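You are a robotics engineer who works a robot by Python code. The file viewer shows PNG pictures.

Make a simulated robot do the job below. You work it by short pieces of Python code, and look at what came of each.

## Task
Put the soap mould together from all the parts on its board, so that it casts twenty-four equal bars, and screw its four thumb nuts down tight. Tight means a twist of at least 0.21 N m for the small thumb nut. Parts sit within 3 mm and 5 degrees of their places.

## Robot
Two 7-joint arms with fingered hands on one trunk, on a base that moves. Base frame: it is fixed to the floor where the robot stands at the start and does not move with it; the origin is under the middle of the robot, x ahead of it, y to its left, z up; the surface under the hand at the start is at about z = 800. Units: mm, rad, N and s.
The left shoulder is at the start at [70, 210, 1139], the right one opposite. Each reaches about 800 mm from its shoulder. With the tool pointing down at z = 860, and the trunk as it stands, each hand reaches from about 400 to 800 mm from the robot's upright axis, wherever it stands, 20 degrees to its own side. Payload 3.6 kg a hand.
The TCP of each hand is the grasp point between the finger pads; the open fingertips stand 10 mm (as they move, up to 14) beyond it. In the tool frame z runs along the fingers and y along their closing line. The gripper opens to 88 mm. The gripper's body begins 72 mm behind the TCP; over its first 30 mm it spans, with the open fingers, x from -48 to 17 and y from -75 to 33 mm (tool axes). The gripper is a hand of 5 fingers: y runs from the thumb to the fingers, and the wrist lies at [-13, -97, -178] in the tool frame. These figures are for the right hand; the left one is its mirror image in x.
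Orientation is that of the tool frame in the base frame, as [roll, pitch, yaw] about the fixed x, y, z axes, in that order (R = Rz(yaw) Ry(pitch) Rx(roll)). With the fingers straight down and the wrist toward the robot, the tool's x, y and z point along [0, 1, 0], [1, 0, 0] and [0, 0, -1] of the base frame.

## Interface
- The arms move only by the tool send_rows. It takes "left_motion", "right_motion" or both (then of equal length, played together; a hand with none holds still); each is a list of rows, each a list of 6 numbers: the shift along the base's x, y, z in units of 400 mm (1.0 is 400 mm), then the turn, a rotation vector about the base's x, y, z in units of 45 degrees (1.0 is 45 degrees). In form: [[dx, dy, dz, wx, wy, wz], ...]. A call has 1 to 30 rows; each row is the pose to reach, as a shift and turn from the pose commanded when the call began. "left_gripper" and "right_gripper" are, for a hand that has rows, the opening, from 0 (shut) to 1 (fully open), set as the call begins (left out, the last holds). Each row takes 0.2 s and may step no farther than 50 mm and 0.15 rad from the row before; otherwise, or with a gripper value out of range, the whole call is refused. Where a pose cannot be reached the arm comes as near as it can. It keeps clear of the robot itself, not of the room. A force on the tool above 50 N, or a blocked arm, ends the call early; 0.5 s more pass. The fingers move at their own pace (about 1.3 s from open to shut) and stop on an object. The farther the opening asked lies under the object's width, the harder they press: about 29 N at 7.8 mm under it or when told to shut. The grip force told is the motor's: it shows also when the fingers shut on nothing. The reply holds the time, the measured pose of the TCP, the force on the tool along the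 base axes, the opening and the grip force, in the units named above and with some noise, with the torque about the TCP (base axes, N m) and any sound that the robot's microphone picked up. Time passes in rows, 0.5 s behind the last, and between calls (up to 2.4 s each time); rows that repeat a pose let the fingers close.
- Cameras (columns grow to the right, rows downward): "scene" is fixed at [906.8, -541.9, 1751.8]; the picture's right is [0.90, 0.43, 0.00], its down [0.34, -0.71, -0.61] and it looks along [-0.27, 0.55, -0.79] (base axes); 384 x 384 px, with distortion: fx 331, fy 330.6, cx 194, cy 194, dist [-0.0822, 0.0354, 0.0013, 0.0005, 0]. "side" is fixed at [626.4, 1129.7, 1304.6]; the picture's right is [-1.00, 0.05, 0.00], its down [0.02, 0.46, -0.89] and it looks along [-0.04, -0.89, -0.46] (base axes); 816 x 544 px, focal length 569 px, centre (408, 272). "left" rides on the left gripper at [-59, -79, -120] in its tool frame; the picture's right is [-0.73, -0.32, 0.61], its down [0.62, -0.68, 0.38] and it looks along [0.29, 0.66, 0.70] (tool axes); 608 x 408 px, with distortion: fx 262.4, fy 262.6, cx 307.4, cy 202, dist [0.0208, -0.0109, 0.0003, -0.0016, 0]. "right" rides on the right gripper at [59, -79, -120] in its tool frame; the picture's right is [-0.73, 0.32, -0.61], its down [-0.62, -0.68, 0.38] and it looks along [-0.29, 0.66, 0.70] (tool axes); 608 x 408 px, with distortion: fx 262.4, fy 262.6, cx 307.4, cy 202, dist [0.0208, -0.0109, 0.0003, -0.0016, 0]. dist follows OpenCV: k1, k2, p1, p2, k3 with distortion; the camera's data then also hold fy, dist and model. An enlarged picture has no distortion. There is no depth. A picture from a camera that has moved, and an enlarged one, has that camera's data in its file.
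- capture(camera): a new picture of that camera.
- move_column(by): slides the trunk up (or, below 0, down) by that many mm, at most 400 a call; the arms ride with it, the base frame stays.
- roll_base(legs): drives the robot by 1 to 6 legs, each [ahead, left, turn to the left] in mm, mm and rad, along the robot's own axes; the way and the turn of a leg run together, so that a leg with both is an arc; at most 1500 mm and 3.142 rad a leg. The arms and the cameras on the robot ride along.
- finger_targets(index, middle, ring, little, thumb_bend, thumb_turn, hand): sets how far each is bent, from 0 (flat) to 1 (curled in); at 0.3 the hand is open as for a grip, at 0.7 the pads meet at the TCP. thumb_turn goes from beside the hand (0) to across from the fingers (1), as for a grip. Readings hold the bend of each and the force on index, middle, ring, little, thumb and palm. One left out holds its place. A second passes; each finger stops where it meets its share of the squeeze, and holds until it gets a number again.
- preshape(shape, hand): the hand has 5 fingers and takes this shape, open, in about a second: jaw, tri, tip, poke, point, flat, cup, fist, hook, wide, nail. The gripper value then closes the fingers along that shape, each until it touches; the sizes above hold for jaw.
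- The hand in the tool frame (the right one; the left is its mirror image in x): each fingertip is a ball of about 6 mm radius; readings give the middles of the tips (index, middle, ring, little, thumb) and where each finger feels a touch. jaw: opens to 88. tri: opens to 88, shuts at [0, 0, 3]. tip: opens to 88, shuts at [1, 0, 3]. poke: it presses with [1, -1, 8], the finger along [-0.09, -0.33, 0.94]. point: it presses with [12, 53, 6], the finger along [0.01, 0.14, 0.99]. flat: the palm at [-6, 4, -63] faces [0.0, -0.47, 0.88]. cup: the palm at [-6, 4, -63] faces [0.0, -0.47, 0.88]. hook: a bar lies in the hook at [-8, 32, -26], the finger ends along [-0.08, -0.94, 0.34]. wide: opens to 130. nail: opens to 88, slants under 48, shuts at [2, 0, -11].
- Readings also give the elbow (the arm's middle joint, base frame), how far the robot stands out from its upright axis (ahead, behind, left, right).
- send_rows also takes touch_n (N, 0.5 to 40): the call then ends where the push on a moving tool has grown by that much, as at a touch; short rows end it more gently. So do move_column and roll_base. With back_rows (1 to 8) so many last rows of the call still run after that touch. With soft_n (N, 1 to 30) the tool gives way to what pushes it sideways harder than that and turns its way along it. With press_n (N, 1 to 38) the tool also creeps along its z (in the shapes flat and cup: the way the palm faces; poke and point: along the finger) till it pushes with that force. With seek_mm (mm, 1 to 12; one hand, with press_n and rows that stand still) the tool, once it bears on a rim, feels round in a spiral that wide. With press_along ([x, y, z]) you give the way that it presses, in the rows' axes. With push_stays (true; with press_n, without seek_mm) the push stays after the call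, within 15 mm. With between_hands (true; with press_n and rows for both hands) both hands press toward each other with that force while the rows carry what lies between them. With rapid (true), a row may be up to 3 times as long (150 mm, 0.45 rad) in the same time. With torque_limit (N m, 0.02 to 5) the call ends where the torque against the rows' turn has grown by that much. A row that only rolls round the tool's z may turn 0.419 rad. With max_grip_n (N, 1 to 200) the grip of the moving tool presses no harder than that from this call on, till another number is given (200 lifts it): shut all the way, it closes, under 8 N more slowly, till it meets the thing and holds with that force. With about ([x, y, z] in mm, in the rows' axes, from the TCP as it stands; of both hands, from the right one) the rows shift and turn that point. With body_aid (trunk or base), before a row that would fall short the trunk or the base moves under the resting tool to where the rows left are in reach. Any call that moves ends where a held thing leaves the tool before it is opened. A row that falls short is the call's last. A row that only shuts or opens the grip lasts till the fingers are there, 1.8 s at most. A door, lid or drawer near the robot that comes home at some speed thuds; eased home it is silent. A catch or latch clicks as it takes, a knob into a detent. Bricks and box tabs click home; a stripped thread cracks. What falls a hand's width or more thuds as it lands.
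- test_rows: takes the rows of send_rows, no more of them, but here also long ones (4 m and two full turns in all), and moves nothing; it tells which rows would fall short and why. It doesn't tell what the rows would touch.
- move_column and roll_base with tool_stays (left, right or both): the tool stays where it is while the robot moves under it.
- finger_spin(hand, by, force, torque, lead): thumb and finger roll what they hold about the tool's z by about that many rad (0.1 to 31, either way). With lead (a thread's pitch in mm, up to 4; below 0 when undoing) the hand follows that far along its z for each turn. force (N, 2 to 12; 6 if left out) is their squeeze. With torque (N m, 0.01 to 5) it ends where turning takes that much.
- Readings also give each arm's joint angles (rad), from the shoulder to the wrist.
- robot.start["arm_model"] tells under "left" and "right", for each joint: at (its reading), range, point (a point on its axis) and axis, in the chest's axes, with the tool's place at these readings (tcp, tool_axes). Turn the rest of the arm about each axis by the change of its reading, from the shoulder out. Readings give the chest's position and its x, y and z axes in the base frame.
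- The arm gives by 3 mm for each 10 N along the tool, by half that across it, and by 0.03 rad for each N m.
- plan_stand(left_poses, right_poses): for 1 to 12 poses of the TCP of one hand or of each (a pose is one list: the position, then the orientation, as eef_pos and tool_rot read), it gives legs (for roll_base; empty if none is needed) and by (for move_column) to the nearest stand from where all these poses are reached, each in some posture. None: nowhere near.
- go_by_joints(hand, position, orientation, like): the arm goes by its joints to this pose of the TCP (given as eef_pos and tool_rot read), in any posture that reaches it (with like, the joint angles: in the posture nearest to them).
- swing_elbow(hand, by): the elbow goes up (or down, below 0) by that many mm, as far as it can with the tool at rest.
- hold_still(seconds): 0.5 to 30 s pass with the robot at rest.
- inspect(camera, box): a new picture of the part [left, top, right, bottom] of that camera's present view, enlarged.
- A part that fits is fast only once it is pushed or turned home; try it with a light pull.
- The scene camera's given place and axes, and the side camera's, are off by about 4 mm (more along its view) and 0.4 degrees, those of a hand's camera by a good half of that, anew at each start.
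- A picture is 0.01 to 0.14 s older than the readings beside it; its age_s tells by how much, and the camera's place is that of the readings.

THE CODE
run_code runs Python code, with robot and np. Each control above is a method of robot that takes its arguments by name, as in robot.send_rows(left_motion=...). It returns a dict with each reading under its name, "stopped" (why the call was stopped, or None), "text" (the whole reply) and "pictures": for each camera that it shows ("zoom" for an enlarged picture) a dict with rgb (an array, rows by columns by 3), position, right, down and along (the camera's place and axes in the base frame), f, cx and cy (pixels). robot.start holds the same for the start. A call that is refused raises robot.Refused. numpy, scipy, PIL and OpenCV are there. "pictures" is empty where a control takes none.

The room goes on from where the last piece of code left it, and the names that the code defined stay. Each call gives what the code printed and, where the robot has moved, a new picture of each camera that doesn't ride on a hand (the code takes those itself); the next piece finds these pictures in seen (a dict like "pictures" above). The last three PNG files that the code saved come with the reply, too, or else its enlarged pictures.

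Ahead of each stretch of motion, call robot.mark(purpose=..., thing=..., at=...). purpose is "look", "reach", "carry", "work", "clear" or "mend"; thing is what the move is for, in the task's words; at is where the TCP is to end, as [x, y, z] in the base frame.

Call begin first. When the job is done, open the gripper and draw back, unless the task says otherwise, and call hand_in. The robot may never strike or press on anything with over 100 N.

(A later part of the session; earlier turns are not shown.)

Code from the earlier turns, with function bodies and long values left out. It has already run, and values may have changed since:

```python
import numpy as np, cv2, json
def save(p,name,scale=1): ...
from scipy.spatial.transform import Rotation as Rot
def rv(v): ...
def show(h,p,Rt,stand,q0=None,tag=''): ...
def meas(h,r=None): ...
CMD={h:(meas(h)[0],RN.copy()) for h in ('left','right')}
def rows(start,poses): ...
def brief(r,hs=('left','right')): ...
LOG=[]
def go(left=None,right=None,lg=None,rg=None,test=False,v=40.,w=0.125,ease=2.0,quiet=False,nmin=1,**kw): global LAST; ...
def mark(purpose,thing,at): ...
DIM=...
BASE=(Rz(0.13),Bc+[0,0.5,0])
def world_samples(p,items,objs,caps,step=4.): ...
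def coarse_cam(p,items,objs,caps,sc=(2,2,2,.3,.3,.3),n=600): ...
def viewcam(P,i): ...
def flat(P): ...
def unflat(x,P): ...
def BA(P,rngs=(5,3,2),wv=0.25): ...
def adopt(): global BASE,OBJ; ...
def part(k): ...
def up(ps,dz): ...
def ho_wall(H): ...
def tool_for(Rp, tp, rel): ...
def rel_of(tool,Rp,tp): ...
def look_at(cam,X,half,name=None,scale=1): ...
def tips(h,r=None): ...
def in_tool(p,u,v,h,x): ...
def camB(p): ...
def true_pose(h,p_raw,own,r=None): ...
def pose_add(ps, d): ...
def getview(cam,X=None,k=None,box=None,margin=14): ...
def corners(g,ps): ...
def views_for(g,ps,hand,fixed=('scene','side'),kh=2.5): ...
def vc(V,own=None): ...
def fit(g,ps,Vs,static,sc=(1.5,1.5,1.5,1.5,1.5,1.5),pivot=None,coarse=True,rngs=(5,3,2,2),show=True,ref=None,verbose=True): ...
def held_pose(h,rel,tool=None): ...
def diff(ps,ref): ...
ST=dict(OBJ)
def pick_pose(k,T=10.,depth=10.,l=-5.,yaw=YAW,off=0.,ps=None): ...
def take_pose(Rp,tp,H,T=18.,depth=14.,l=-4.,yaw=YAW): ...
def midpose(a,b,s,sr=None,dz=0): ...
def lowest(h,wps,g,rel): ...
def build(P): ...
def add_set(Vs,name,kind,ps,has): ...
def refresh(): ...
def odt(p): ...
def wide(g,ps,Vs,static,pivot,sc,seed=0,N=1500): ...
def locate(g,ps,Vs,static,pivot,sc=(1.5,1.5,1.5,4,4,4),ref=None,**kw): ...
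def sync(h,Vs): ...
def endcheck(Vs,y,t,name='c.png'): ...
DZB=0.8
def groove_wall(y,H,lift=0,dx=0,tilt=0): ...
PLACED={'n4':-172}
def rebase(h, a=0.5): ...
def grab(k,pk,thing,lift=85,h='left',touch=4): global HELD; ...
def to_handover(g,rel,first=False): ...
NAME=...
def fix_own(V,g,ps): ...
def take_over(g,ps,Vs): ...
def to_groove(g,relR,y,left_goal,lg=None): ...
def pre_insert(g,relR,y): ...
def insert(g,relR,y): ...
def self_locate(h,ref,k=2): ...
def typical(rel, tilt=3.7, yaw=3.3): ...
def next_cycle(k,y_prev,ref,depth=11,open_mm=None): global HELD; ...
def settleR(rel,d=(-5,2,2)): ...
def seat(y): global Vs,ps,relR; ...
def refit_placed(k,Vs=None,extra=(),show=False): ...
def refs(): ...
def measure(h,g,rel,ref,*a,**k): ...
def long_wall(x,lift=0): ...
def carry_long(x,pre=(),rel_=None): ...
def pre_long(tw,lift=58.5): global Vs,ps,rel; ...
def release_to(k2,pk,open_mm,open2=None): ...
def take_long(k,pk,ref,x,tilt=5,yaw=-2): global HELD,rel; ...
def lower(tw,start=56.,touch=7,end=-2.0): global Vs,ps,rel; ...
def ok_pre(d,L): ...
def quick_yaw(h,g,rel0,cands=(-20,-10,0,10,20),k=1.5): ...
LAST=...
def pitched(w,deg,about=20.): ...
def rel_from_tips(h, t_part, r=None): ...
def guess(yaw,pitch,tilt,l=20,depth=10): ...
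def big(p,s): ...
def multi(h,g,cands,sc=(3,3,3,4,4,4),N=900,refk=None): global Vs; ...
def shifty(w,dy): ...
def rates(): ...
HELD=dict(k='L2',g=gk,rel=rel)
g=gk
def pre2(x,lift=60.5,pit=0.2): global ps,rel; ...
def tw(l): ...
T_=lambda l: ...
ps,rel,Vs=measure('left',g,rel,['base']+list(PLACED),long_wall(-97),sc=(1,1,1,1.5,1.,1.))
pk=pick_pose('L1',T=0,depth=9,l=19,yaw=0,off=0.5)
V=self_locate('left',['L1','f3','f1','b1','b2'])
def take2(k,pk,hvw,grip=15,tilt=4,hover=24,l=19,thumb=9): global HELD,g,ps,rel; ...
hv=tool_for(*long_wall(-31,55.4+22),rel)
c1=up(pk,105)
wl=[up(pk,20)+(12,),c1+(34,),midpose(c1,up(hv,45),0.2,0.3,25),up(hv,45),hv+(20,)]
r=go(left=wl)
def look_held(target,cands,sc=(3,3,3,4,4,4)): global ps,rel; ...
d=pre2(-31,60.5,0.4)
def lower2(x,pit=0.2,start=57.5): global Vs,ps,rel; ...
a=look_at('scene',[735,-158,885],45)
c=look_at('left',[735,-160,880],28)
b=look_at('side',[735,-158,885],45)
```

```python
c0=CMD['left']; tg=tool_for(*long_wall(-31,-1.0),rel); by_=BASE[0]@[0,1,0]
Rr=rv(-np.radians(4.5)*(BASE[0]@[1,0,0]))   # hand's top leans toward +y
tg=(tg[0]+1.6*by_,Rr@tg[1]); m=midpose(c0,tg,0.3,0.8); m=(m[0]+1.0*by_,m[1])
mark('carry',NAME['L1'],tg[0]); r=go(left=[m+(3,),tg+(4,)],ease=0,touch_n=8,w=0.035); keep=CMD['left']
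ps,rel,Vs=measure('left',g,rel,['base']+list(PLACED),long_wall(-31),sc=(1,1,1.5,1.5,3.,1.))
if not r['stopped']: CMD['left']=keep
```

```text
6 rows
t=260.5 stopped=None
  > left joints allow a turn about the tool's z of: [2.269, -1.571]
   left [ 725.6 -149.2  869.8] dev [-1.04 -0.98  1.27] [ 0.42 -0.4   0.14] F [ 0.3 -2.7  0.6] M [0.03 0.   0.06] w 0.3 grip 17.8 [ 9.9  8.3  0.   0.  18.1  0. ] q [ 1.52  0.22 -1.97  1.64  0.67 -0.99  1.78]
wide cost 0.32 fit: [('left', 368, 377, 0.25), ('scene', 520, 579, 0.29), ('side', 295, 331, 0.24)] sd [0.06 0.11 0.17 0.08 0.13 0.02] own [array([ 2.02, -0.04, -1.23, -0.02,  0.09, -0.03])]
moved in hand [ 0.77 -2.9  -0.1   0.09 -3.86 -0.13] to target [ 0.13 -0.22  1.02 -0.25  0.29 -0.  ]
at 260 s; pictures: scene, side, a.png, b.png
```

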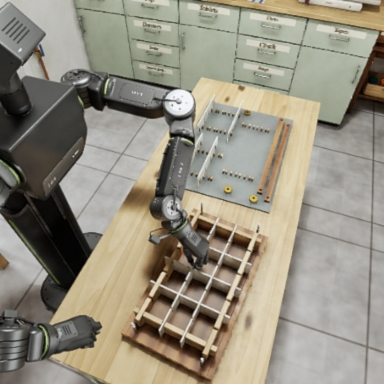

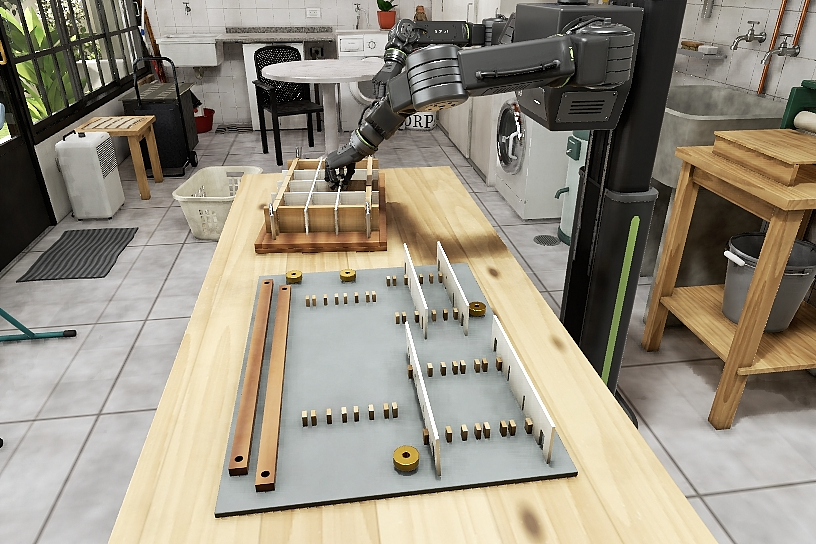

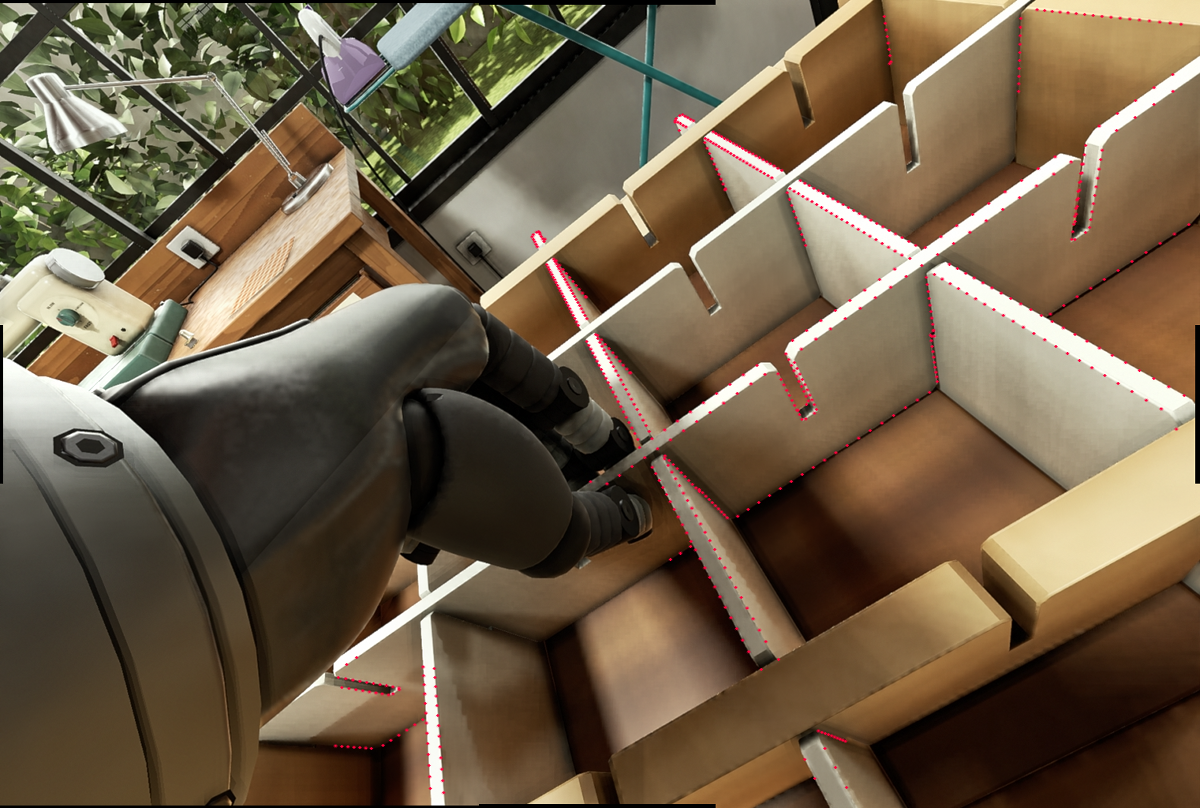

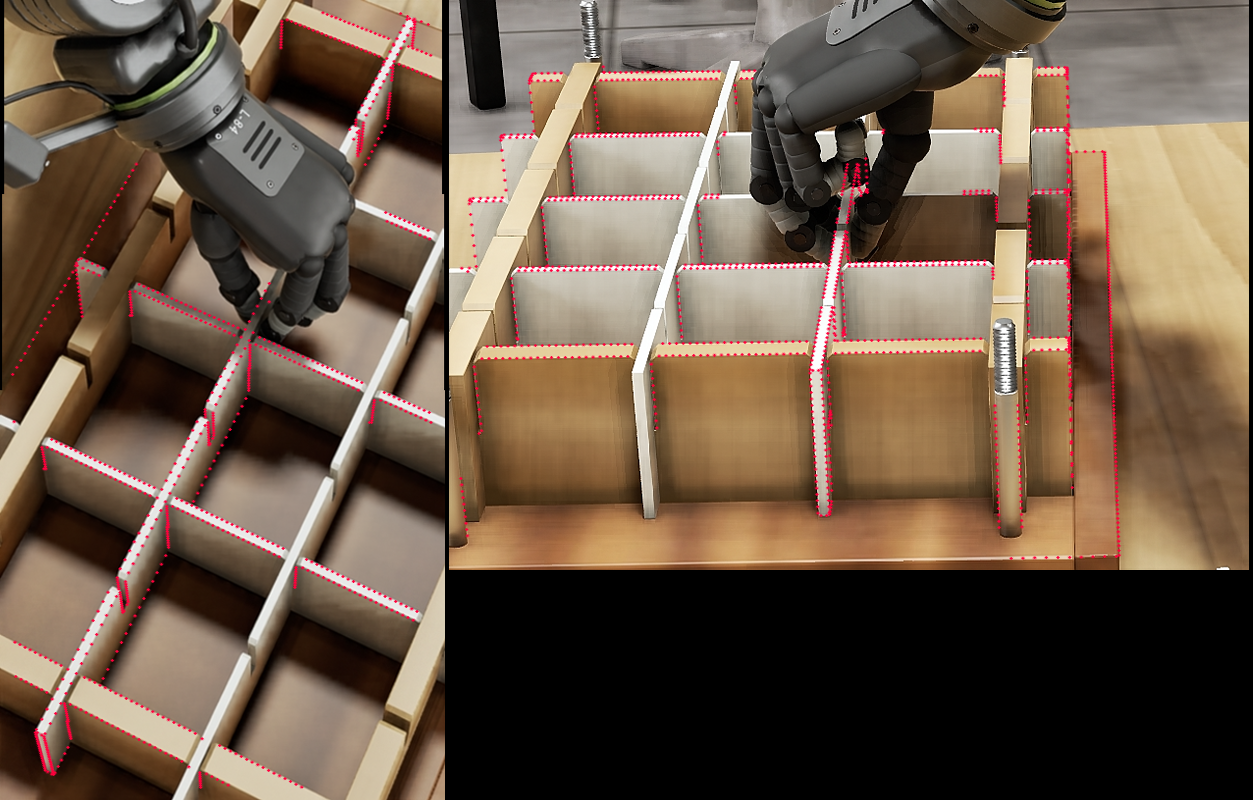

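```python
def div_wall(y,lift=0): return BASE[0].copy(),BASE[1]+BASE[0]@[0.37,y-0.15,DIM['H']+DZB+lift]
def refit_static(k,Vx=(),sc=(1.5,1.5,1.5,4,1.5,1.5),pivot=None,show=True):
    gk=ST[k][0]; p0=ST[k][1:]; V2=list(Vx)+views_for(gk,p0,None); others=[v for kk,v in ST.items() if kk!=k]
    pv=p0[1]-[0,0,50] if pivot is None else pivot
    p2,c=wide(gk,p0,V2,others,pv,sc); p2=fit(gk,p2,V2,others,pivot=pv,coarse=False,show=show,ref=[ST[x] for x in ('b1','b2','f3') if x in ST and x!=k] if Vx else [])
    print(k,'cost %.2f'%c,diff(p2,p0),np.degrees(Rot.from_matrix(p2[0]).as_euler('xyz')),p2[1]); return p2
pn5=refit_static('n5',sc=(1.5,1.5,1.5,1.5,4,1.5))
stand=(181.4,-136.7,5.27,45); q0=np.array(LAST['left_joint angles'])
for k in ('f3','f1','n5','n1'):
    p_,R_=pick_pose(k,T=20,depth=10,l=0,yaw=0); show('left',p_,R_,stand,q0,k)
for y in (-126,-42,42,126):
    w=div_wall(y); p_,R_=pick_pose(None,T=20,depth=10,l=0,yaw=0,ps=w); show('left',p_,R_,stand,q0,str(y))
```

```text
fit: [('scene', 563, 585, 0.31), ('side', 565, 585, 0.2)] sd [0.07 0.75 0.62 0.19 0.09 0.04] own []
n5 cost 0.24 [-1.16 -3.78 -2.36  4.03  0.26  0.06] [ 4.08  0.1  95.7 ] [585.51 552.49 861.74]
f3 left err 0.0 q [ 1.17  1.41 -1.73  2.16  0.39 -1.07  1.1 ] minmargin 0.34@6 elbow [ 274.  381. 1150.]
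f1 left err 0.0 q [ 1.01  1.56 -1.69  2.35  0.25 -1.09  1.18] minmargin 0.17@4 elbow [ 229.  386. 1165.]
n5 left err 0.0 q [ 1.16  1.48 -1.67  1.27  1.34 -0.39 -0.07] minmargin 0.90@3 elbow [ 255.  384. 1160.]
n1 left err 0.0 q [ 1.05  1.82 -1.75  1.62  1.1  -0.21  0.17] minmargin 0.74@2 elbow [ 158.  377. 1205.]
-126 left err 0.0 q [ 1.37 -0.19 -1.8   0.85 -1.39  0.59  2.3 ] minmargin 0.21@2 elbow [ 526.   19. 1120.]
-42 left err 0.0 q [ 1.56  0.03 -2.08  1.15 -1.09  0.4   2.22] minmargin 0.43@2 elbow [ 538.   91. 1167.]
42 left err 0.0 q [ 1.61  0.24 -2.13  1.31 -0.94  0.37  2.02] minmargin 0.43@3 elbow [ 529.  156. 1181.]
126 left err 0.0 q [ 1.55  0.48 -2.02  1.38 -0.99  0.48  1.87] minmargin 0.55@3 elbow [ 502.  223. 1166.]
at 260 s; pictures: b.png
```

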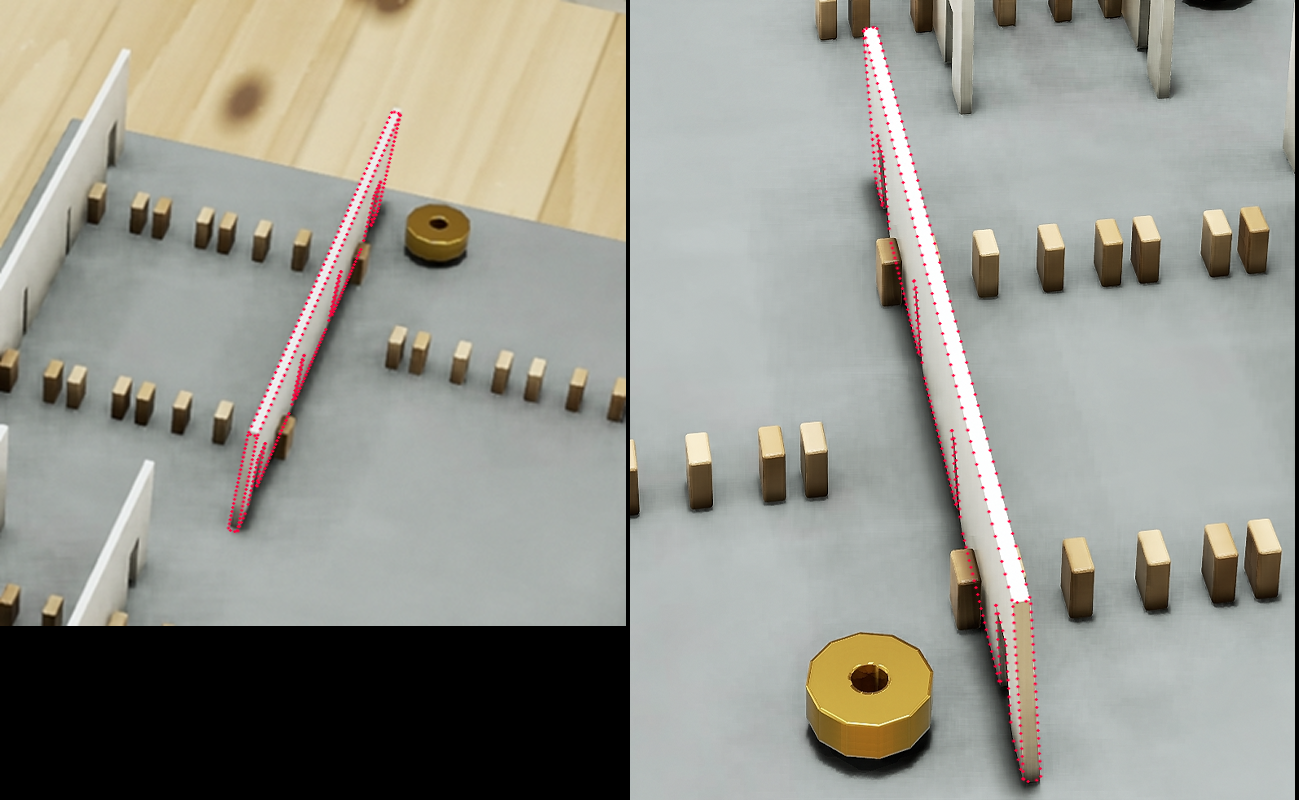

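```python
ST['n5']=(ST['n5'][0],pn5[0],np.r_[pn5[1][:2],862.4])
def tlong(h,poses,start=None):
    r=robot.test_rows(**{h+'_motion':rows(CMD[h],[p[:2] for p in poses])}); print(r['text'][:600]); return r
def chain(k,y,T=20):
    pk_=pick_pose(k,T=T,depth=10,l=0,yaw=0); pl=pick_pose(None,T=T,depth=10,l=0,yaw=0,ps=div_wall(y))
    return [up(pk_,80),pk_,up(pk_,110),midpose(up(pk_,130),up(pl,120),0.5),up(pl,120),pl,up(pl,65)]
c0=CMD['left']
for k,y in (('f3',-126),('f1',-42),('n5',42),('n1',126)):
    print(k,y); tlong('left',[up(c0,65)]+chain(k,y))
```

```text
f3 -126
every row is in reach
left fingertips at the last pose, as now bent (base frame): [[752.0, -297.0, 929.0], [767.0, -296.0, 934.0], [758.0, -289.0, 993.0], [766.0, -288.0, 1000.0], [759.0, -286.0, 933.0]]
f1 -42
left hand would fall short: row 4, 5 (row 4: joint 4 at its end (1 is at the shoulder); short by 19.0 mm and 0.0 rad; another posture of the arm reaches the last pose; with body_aid the robot looks for a place from which the rows are in reach)
left fingertips at the last pose, as now bent (base frame): [[752.0, -213.0, 929.0], [766.0, -212.0, 934.0], [758.0, -205.0, 993.0], [766.0, -204.0, 1000.0], [758.0, -202.0, 933.0]]
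n5 42
every row is in reach
left fingertips at the last pose, as now bent (base frame): [[752.0, -129.0, 929.0], [766.0, -128.0, 934.0], [758.0, -121.0, 993.0], [766.0, -120.0, 1000.0], [758.0, -118.0, 933.0]]
n1 126
every row is in reach
left fingertips at the last pose, as now bent (base frame): [[752.0, -45.0, 929.0], [766.0, -44.0, 934.0], [757.0, -37.0, 993.0], [765.0, -36.0, 1000.0], [758.0, -34.0, 933.0]]
at 260 s; pictures: scene, side
```

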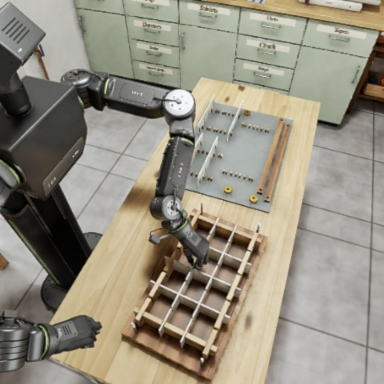

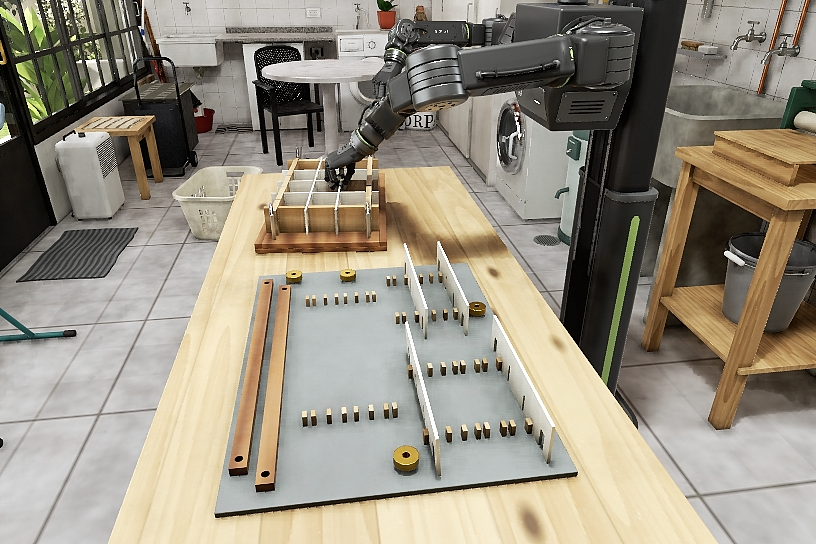

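```python
pk=pick_pose('f3',T=20,depth=9,l=-1,yaw=0,off=0.5); print(pk[0])
ok=release_to('f3',pk,15); print(ok)
ST['L1']=(ST['L1'][0],)+long_wall(-31)
pL1=refit_static('L1',sc=(.5,.5,.7,.2,1,.2),show=False)
V=self_locate('left',['f3','f1','n5','b1','b2'])
```

```text
[577.78 280.26 853.55]
18 rows; every row is in reach
left fingertips at the last pose, as now bent (base frame): [[591.0, 275.0, 879.0], [589.0, 289.0, 884.0], [571.0, 283.0, 937.0], [569.0, 291.0, 945.0], [563.0, 280.0, 883.0]]
18 rows
t=268.4 stopped=None
  > left joints allow a turn about the tool's z of: [2.443, -0.349]
   left [577.6 280.2 885.4] dev [-0.18 -0.06 -0.15] [-0.23 -0.05 -0.16] F [ 0.2  0.1 -0.4] M [ 0.02 -0.01  0.02] w 12.9 grip 0.1 [0.1 0.1 0.  0.  0.  0. ] q [ 1.7   1.43 -2.17  2.23  0.49 -1.09  1.08]
True
fit: [('scene', 653, 691, 0.2), ('side', 457, 467, 0.2)] sd [0.16 0.23 0.27 0.12 0.19 0.02] own []
L1 cost 0.27 [ 0.34 -0.17  0.29 -0.05 -0.07  0.01] [-0.05 -0.07 90.17] [ 726.34 -166.51  879.51]
own left [-0.16  0.55 -0.17  0.03 -0.1   0.02] cmd shift [-0.5   0.39  0.23]
at 268 s; pictures: scene, side, c.png
```

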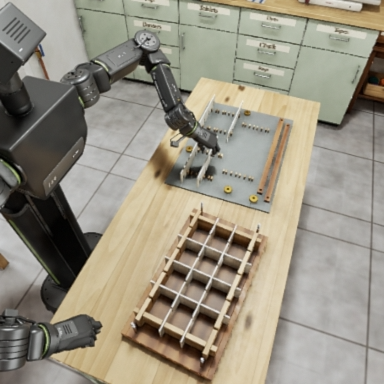

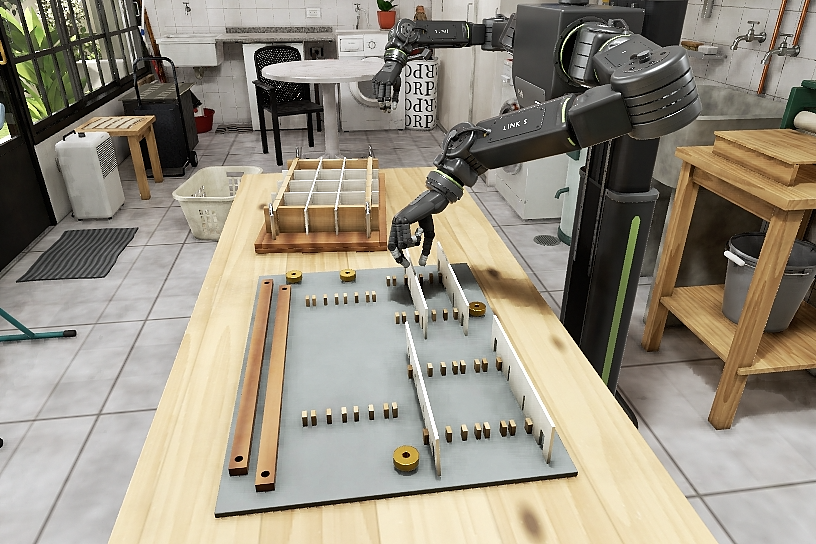

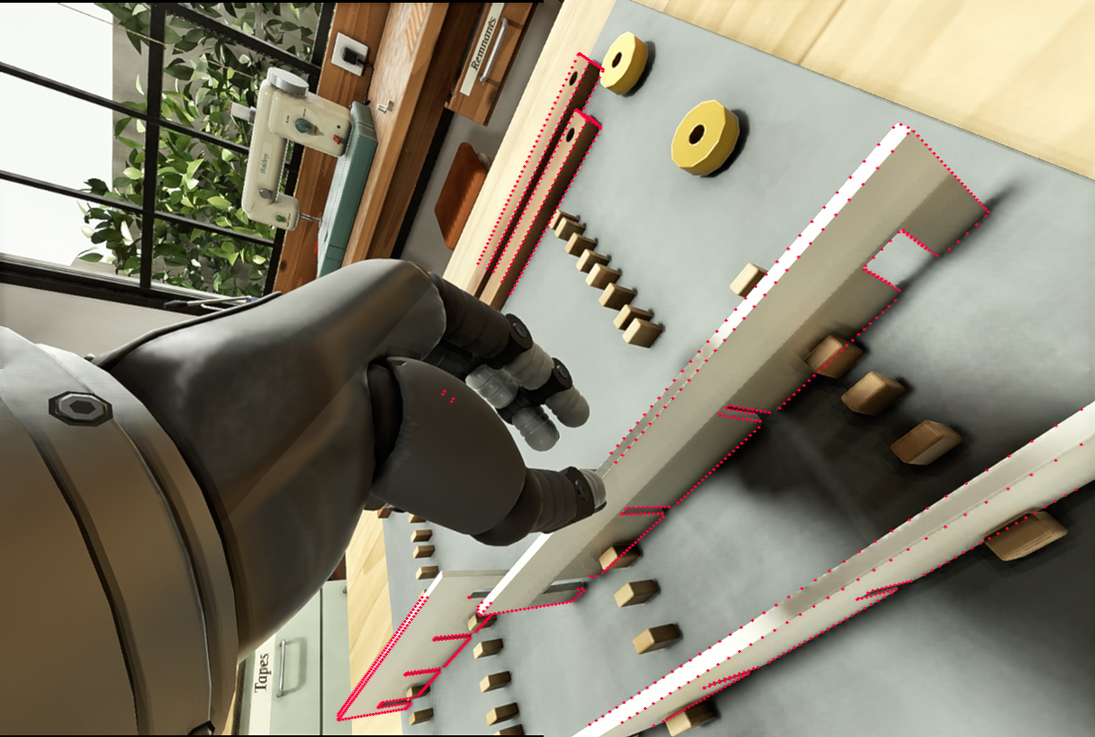

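```python
REFK=['base','n4','f2','L1','L2','L3','L4']
def look_held(target,cands,sc=(3,3,3,4,4,4)):
    global ps,rel
    rel0=rel; ps=multi('left',g,cands,sc=sc,refk=REFK)
    CMD['left']=sync('left',Vs); rel=rel_of(CMD['left'],*ps); HELD['rel']=rel
    d=diff(ps,target); print('in-hand change',diff(rel,rel0),'to target',d,'lowest %.1f'%corners(g,ps)[:,2].min()); print('tips in part',((tips('left')-ps[1])@ps[0])[[0,1,4]].round(1).tolist()); return d
def variants(ps0,c):
    out=[]
    for yw,tl in ((0,0),(5,0),(-5,0),(0,5),(0,-5),(10,0),(-10,0)):
        Rr=ps0[0]@rv(np.radians([tl,0,yw]))@ps0[0].T; out.append((Rr@ps0[0],c+Rr@(ps0[1]-c)))
    return out
def carry_div(y,pre,hover=13):
    hv=tool_for(*div_wall(y,55.4+hover),rel); c1=pre[-1][:2]; top=up(hv,42)
    wl=list(pre)+[midpose(c1,top,0.3,0.3,max(0,top[0][2]-c1[0][2])*0.7),midpose(c1,top,0.85,0.92,max(0,top[0][2]-c1[0][2])*0.15),up(hv,22),hv+(18,)]; print('lowest',lowest('left',wl,g,rel))
    r=go(left=wl,test=True)
    if 'every row' not in r['text']: return None
    mark('carry',NAME[HELD['k']],hv[0]); r=go(left=wl); print(np.array(r['left_fingertips'])[[0,1,4]].tolist())
    if r['stopped']: return None
    return look_held(div_wall(y),variants(held_pose('left',rel),meas('left')[0]))
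assert take2('f3',pk,None,grip=18)
d=carry_div(-126,[up(pk,20)+(14,),up(pk,80)])
```

```text
[[-8.4  5.6  2.7]
 [ 5.5  5.1  3. ]
 [ 0.1 -5.6  2.5]] [7.9, 8.5, 0.0, 0.0, 17.4, 0.0]
lowest [811. 823. 849. 879. 896. 906. 915. 925. 931. 932. 932. 932. 932. 933.
 933. 933. 933. 928. 920. 908. 897. 892.]
22 rows; every row is in reach
left fingertips at the last pose, as now bent (base frame): [[750.0, -298.0, 933.0], [763.0, -298.0, 938.0], [758.0, -283.0, 994.0], [765.0, -281.0, 1001.0], [757.0, -287.0, 936.0]]
22 rows
t=278.1 stopped=None
  > left joints allow a turn about the tool's z of: [0.524, -0.175]
   left [ 755.9 -293.   938.5] dev [-0.62 -0.59 -0.05] [-0.07 -0.11  0.42] F [-0.8  0.5 -0.1] M [-0.03  0.02  0.02] w 0.0 grip 17.7 [ 5.6  9.4  0.   0.1 14.9  0. ] q [ 1.45 -0.09 -1.67  1.05  1.64 -0.65 -0.68]
[[-8.9, 6.0, 2.2], [5.0, 8.7, 3.8], [0.1, -4.2, 1.3]]
costs [np.float64(0.34)]
fit: [('left', 315, 326, 0.48), ('scene', 354, 391, 0.26), ('side', 620, 624, 0.44)] sd [0.08 0.09 0.09 0.15 0.07 0.05] own [array([ 0.4 , -0.07, -1.44, -0.11,  0.11, -0.04])]
in-hand change [ 1.45 -5.79  1.07 10.66  3.86 -7.38] to target [-0.07 -4.98 69.52 10.69  3.89 -6.86] lowest 884.7
tips in part [[-7.7, -5.3, -14.9], [5.8, -5.3, -10.3], [-1.1, 6.5, -13.3]]
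at 278 s; pictures: scene, side, a.png, b.png
```

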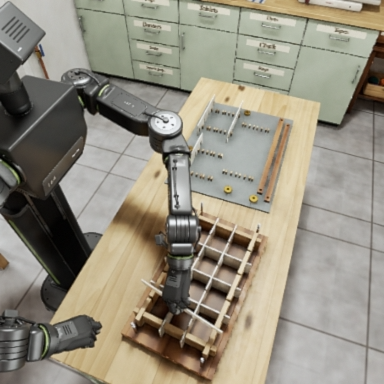

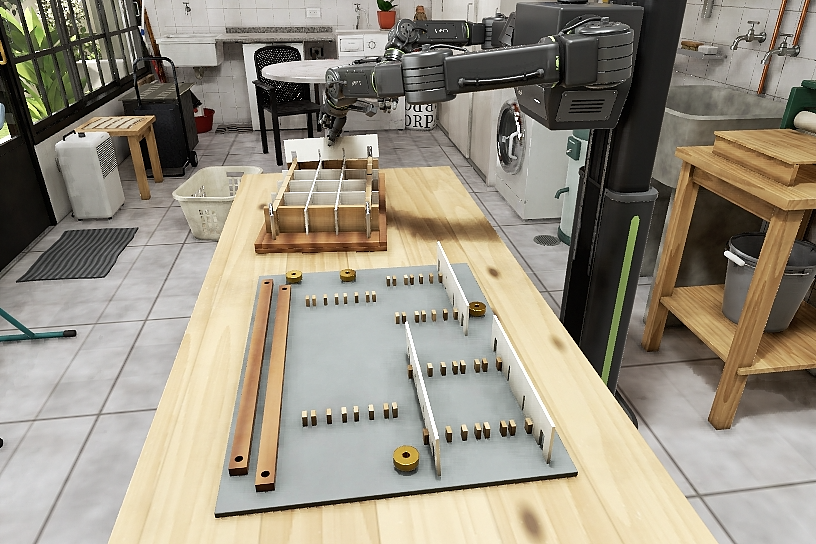

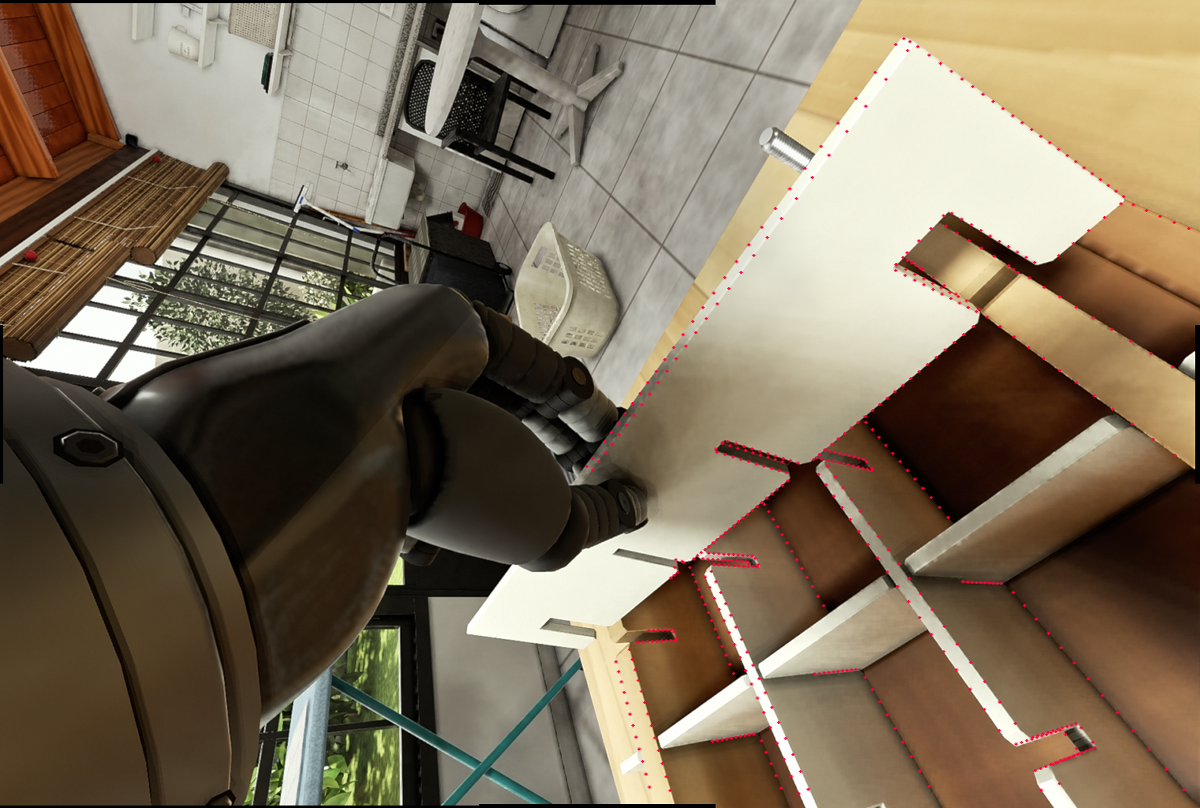

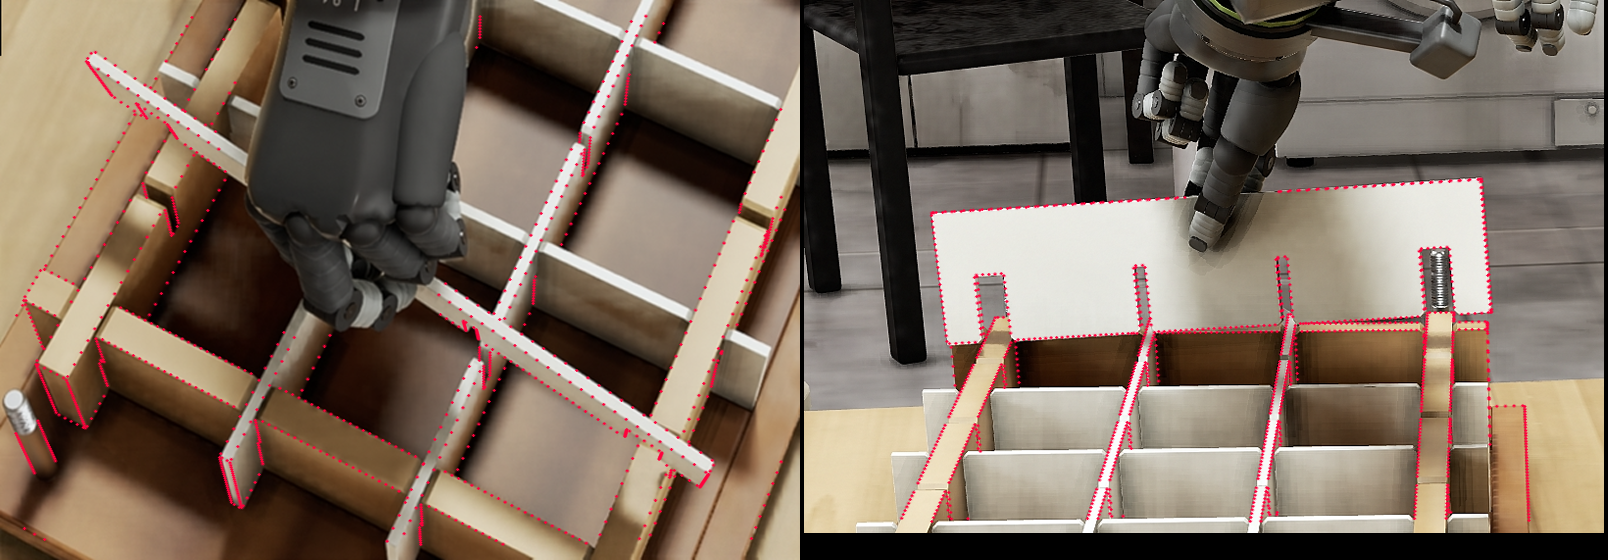

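```python
_=rates()
def pre_div(y,lift=59.5):
    w=div_wall(y,lift); tg=tool_for(*w,rel); mark('carry',NAME[HELD['k']],tg[0])
    wl=[midpose(CMD['left'],tg,0.35,0.85),tg]; print('lowest',lowest('left',wl,g,rel))
    r=go(left=wl,v=8,w=0.05,ease=2.0,test=True)
    if 'every row' not in r['text']: return None
    r=go(left=wl,v=8,w=0.05,ease=2.0)
    return look_held(div_wall(y),variants(held_pose('left',rel),meas('left')[0]),sc=(1.5,1.5,1.5,2.5,2.5,2.5))
d=pre_div(-126)
```

```text
left 0.07 [-0.08 -0.49  0.37 -0.01 -0.44  0.14]
scene 0.32 [-0.15 -0.04  0.03  0.11 -0.51 -0.01]
side 0.25 [-0.09 -0.14  0.    1.46  0.18 -0.18]
lowest [885. 887. 885. 883.]
7 rows; every row is in reach
left fingertips at the last pose, as now bent (base frame): [[751.0, -298.0, 923.0], [764.0, -297.0, 928.0], [752.0, -271.0, 983.0], [759.0, -267.0, 991.0], [757.0, -287.0, 924.0]]
7 rows
t=280.2 stopped=None
  > left joints allow a turn about the tool's z of: [0.0, 0.0]
   left [ 758.3 -289.8  926.3] dev [ 3.18 -0.86 -1.16] [ 0.01 -0.32 -0.4 ] F [ 0.1  0.4 -0.5] M [ 0.01  0.   -0.01] w 0.2 grip 17.9 [ 8.   9.1  0.1  0.1 17.1  0. ] q [ 1.36  0.03 -1.66  1.23  1.27 -0.43 -0.32]
costs [np.float64(0.27)]
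fit: [('left', 427, 432, 0.42), ('scene', 484, 509, 0.23), ('side', 575, 576, 0.31)] sd [0.07 0.09 0.08 0.14 0.06 0.06] own [array([ 0.81, -0.54, -0.54,  0.06,  0.12, -0.01])]
in-hand change [ 0.53  4.38  1.61 -6.66 -2.11  8.31] to target [ 2.4   3.39 59.32 -6.63 -2.32  7.82] lowest 879.5
tips in part [[-7.3, -5.2, -17.2], [8.5, -5.0, -10.7], [1.1, 5.8, -13.8]]
at 280 s; pictures: scene, side, a.png, b.png
```

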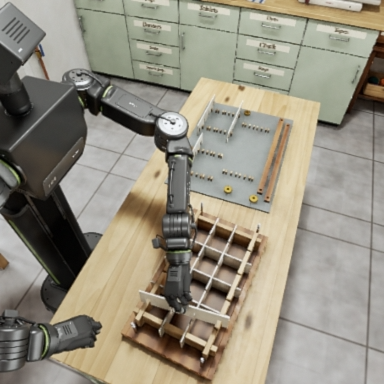

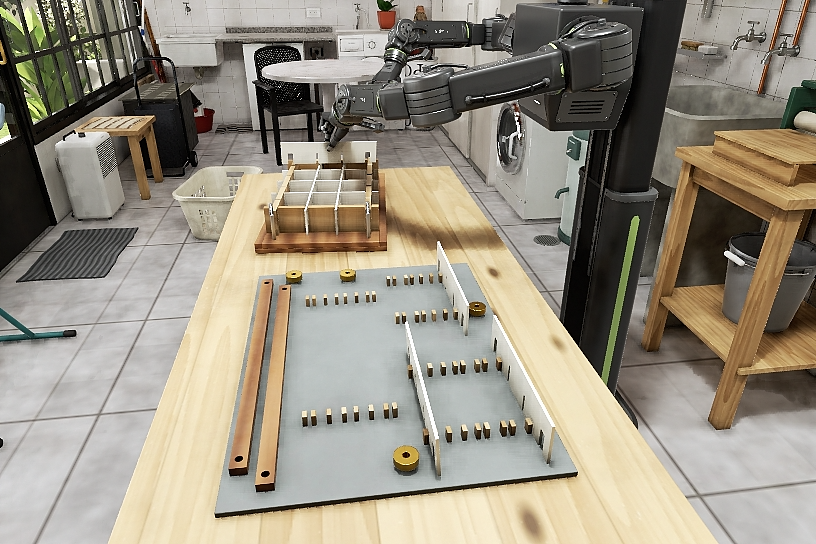

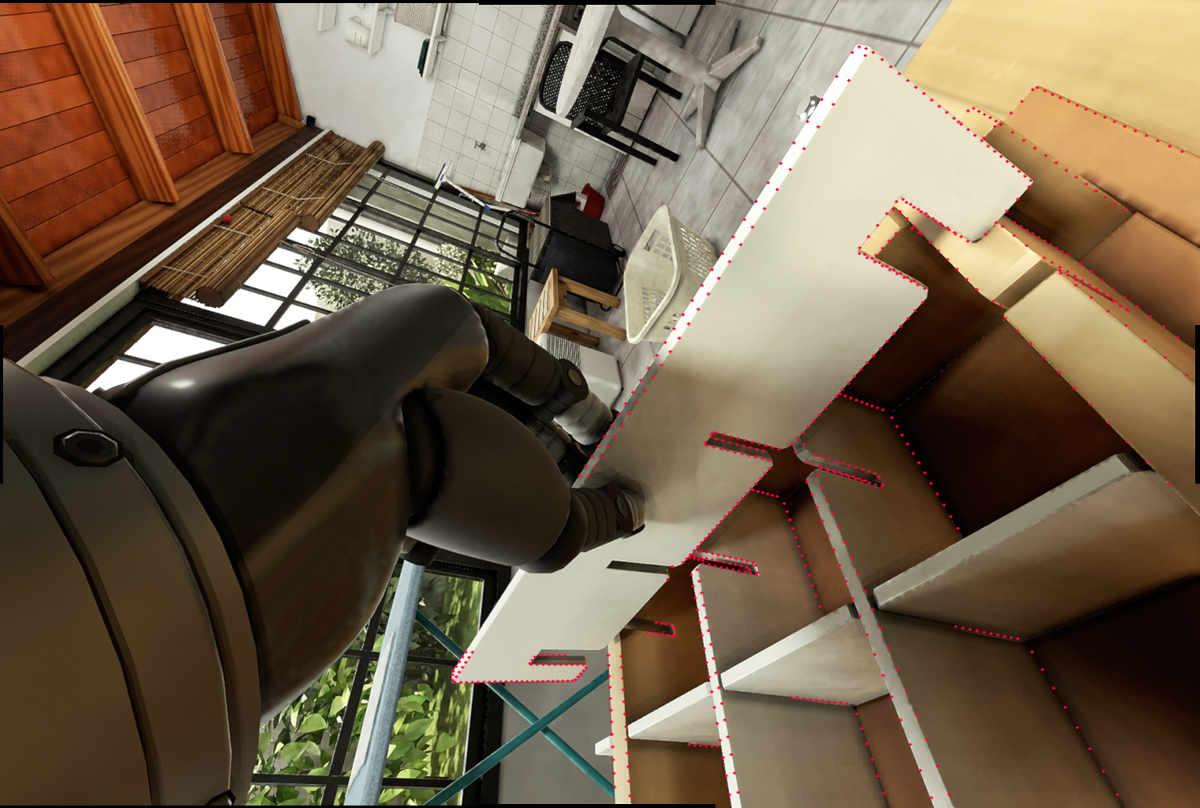

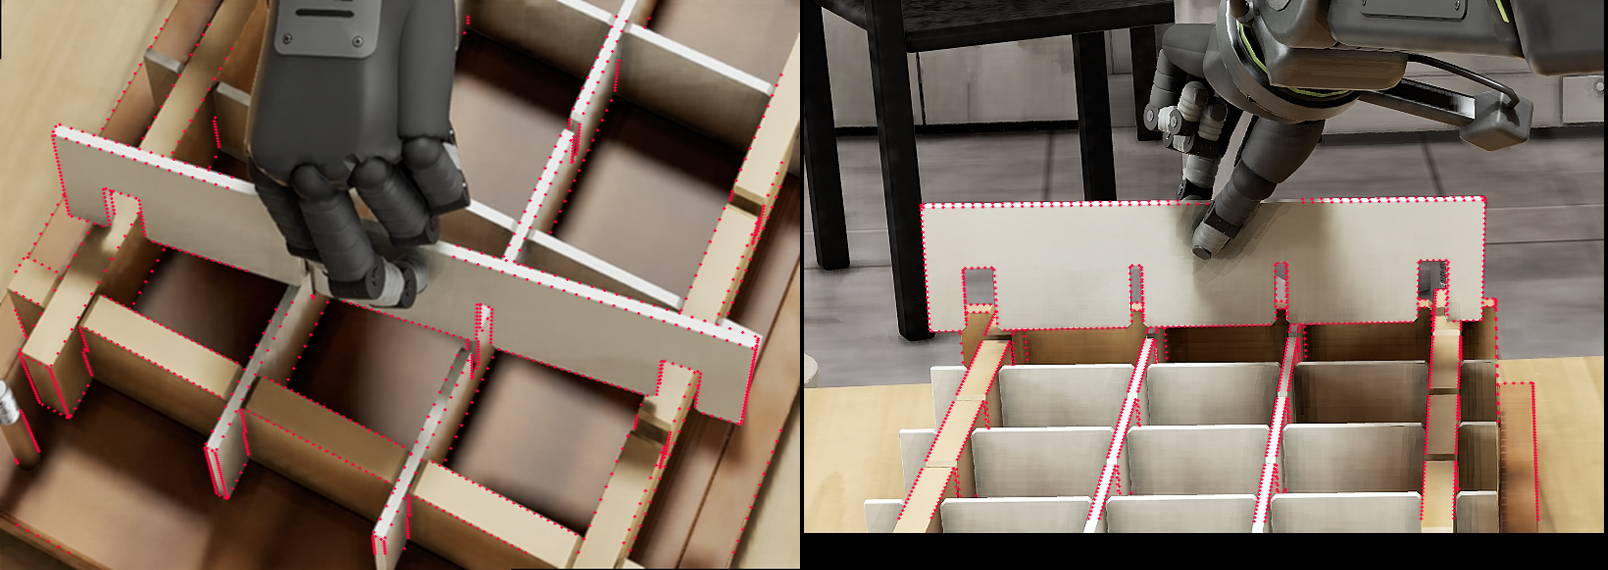

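```python
for r in LOG[-4:]:
    print(r['time_s'],'w',r['left_width'],'F',r['left_finger_force'],'b',np.array(r['left_bend'])[[0,1,4,5]],'f',np.array(r['left_finger forces'])[[0,1,2,4]],np.array(r['left_fingertips'])[[0,1,4]].tolist(),r['left_touch'],r['left_force'])
_=rates(); print(corners(g,ps))
print(np.degrees(Rot.from_matrix(rel[0]@(rel_of(pick_pose(None,T=20,yaw=0,ps=ps),*ps)[0]).T).as_rotvec()))
```

```text
Traceback (most recent call last):
  File "code97", line 2, in <module>
    print(r['time_s'],'w',r['left_width'],'F',r['left_finger_force'],'b',np.array(r['left_bend'])[[0,1,4,5]],'f',np.array(r['left_finger forces'])[[0,1,2,4]],np.array(r['left_fingertips'])[[0,1,4]].tolist(),r['left_touch'],r['left_force'])
                                                                                                                                                                                                               ~^^^^^^^^^^^^^^
KeyError: 'left_touch'
at 280 s; pictures: none, as the robot has not moved
```

```python
for r in LOG[-4:]:
    print(r['time_s'],'w',r['left_width'],'F',r['left_finger_force'],'b',np.array(r['left_bend'])[[0,1,4,5]],'f',np.array(r['left_finger forces'])[[0,1,2,4]],np.array(r['left_fingertips'])[[0,1,4]].tolist(),r.get('left_touch'),r['left_force'])
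_=rates(); print(corners(g,ps))
print(diff(rel,rel_of(pick_pose(None,T=20,yaw=0,depth=9,l=-1,ps=ps),*ps)))
```

```text
270.4 w 12.9 F 0.0 b [0.63 0.63 0.64 1.  ] f [0. 0. 0. 0.] [[-7.8, 12.8, 3.3], [6.8, 13.7, 4.6], [-1.2, -13.7, 3.5]] None [-0.5, 0.7, 0.9]
272.1 w 0.0 F 17.6 b [0.7  0.7  0.71 1.  ] f [ 7.9  8.5  0.  17.4] [[-8.4, 5.6, 2.7], [5.5, 5.1, 3.0], [0.1, -5.6, 2.5]] [[-7.4, 2.0, 3.5], [6.4, 1.9, 1.7], None, None, [-0.8, -2.3, 3.7]] [-1.4, 0.6, 0.2]
278.1 w 0.0 F 17.7 b [0.69 0.67 0.72 1.  ] f [ 5.6  9.4  0.  14.9] [[-8.9, 6.0, 2.2], [5.0, 8.7, 3.8], [0.1, -4.2, 1.3]] [[-8.3, 1.4, 3.5], [5.7, 4.9, 3.1], None, None, [0.4, 0.4, 1.5]] [-0.8, 0.5, -0.1]
280.2 w 0.2 F 17.9 b [0.7  0.7  0.71 1.  ] f [ 8.   9.1  0.1 17.1] [[-7.0, 5.9, 3.7], [10.1, 6.3, 3.4], [2.5, -4.7, 2.1]] [[-7.2, 2.7, 3.2], [9.7, 3.0, 3.3], None, None, [2.4, -1.0, 1.8]] [0.1, 0.4, -0.5]
left 0.08 [-0.08  0.14  0.17 -0.09 -0.    0.  ]
scene 0.21 [ 0.22  0.05 -0.14  0.03  0.2   0.07]
side 0.14 [ 0.26  0.2   0.1   0.12  0.02 -0.11]
[[ 642.43 -308.22  934.92]
 [ 645.12 -314.44  879.94]
 [ 641.89 -304.29  934.45]
 [ 644.57 -310.5   879.46]
 [ 877.94 -274.73  942.63]
 [ 880.62 -280.95  887.64]
 [ 877.39 -270.79  942.16]
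 [ 880.08 -277.01  887.17]]
[ 2.66 -3.25  3.27  8.13  1.37  0.99]
at 280 s; pictures: none, as the robot has not moved
```

```python
w=div_wall(-126,59.5); tg=tool_for(*w,rel); mark('carry',NAME['f3'],tg[0])
wl=[midpose(CMD['left'],tg,0.4,0.4,2.5),tg]; print('lowest',lowest('left',wl,g,rel))
r=go(left=wl,v=5,w=0.04,ease=2.0); print(np.array(r['left_fingertips'])[[0,1,4]].tolist())
d=look_held(div_wall(-126),variants(held_pose('left',rel),meas('left')[0]),sc=(1.5,1.5,1.5,2.5,2.5,2.5))
```

```text
lowest [881. 882. 883. 883.]
7 rows
t=282.3 stopped=None
  > left joints allow a turn about the tool's z of: [0.698, 0.0]
   left [ 754.4 -291.9  927.8] dev [ 0.2  -0.52  1.77] [-0.25  0.3   0.02] F [-0.8  0.3 -1.1] M [ 0.    0.01 -0.03] w 0.1 grip 17.8 [ 7.6  9.3  0.   0.1 16.8  0. ] q [ 1.37 -0.03 -1.6   1.11  1.58 -0.61 -0.73]
[[-6.0, 5.7, 2.3], [7.4, 5.8, 2.9], [0.5, -6.0, 2.2]]
costs [np.float64(0.33)]
fit: [('left', 301, 387, 0.73), ('scene', 447, 472, 0.31), ('side', 618, 619, 0.32)] sd [0.07 0.09 0.08 0.16 0.06 0.06] own [array([ 1.2 , -0.42, -1.08,  0.07,  0.04,  0.16])]
in-hand change [-1.42  1.37 -1.43 -3.28 -1.35 -3.05] to target [-2.71  1.53 59.35 -3.46 -1.13 -3.17] lowest 880.6
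tips in part [[-5.2, -6.1, -14.5], [7.6, -5.4, -10.5], [0.4, 6.0, -13.2]]
at 282 s; pictures: scene, side, a.png, b.png
```

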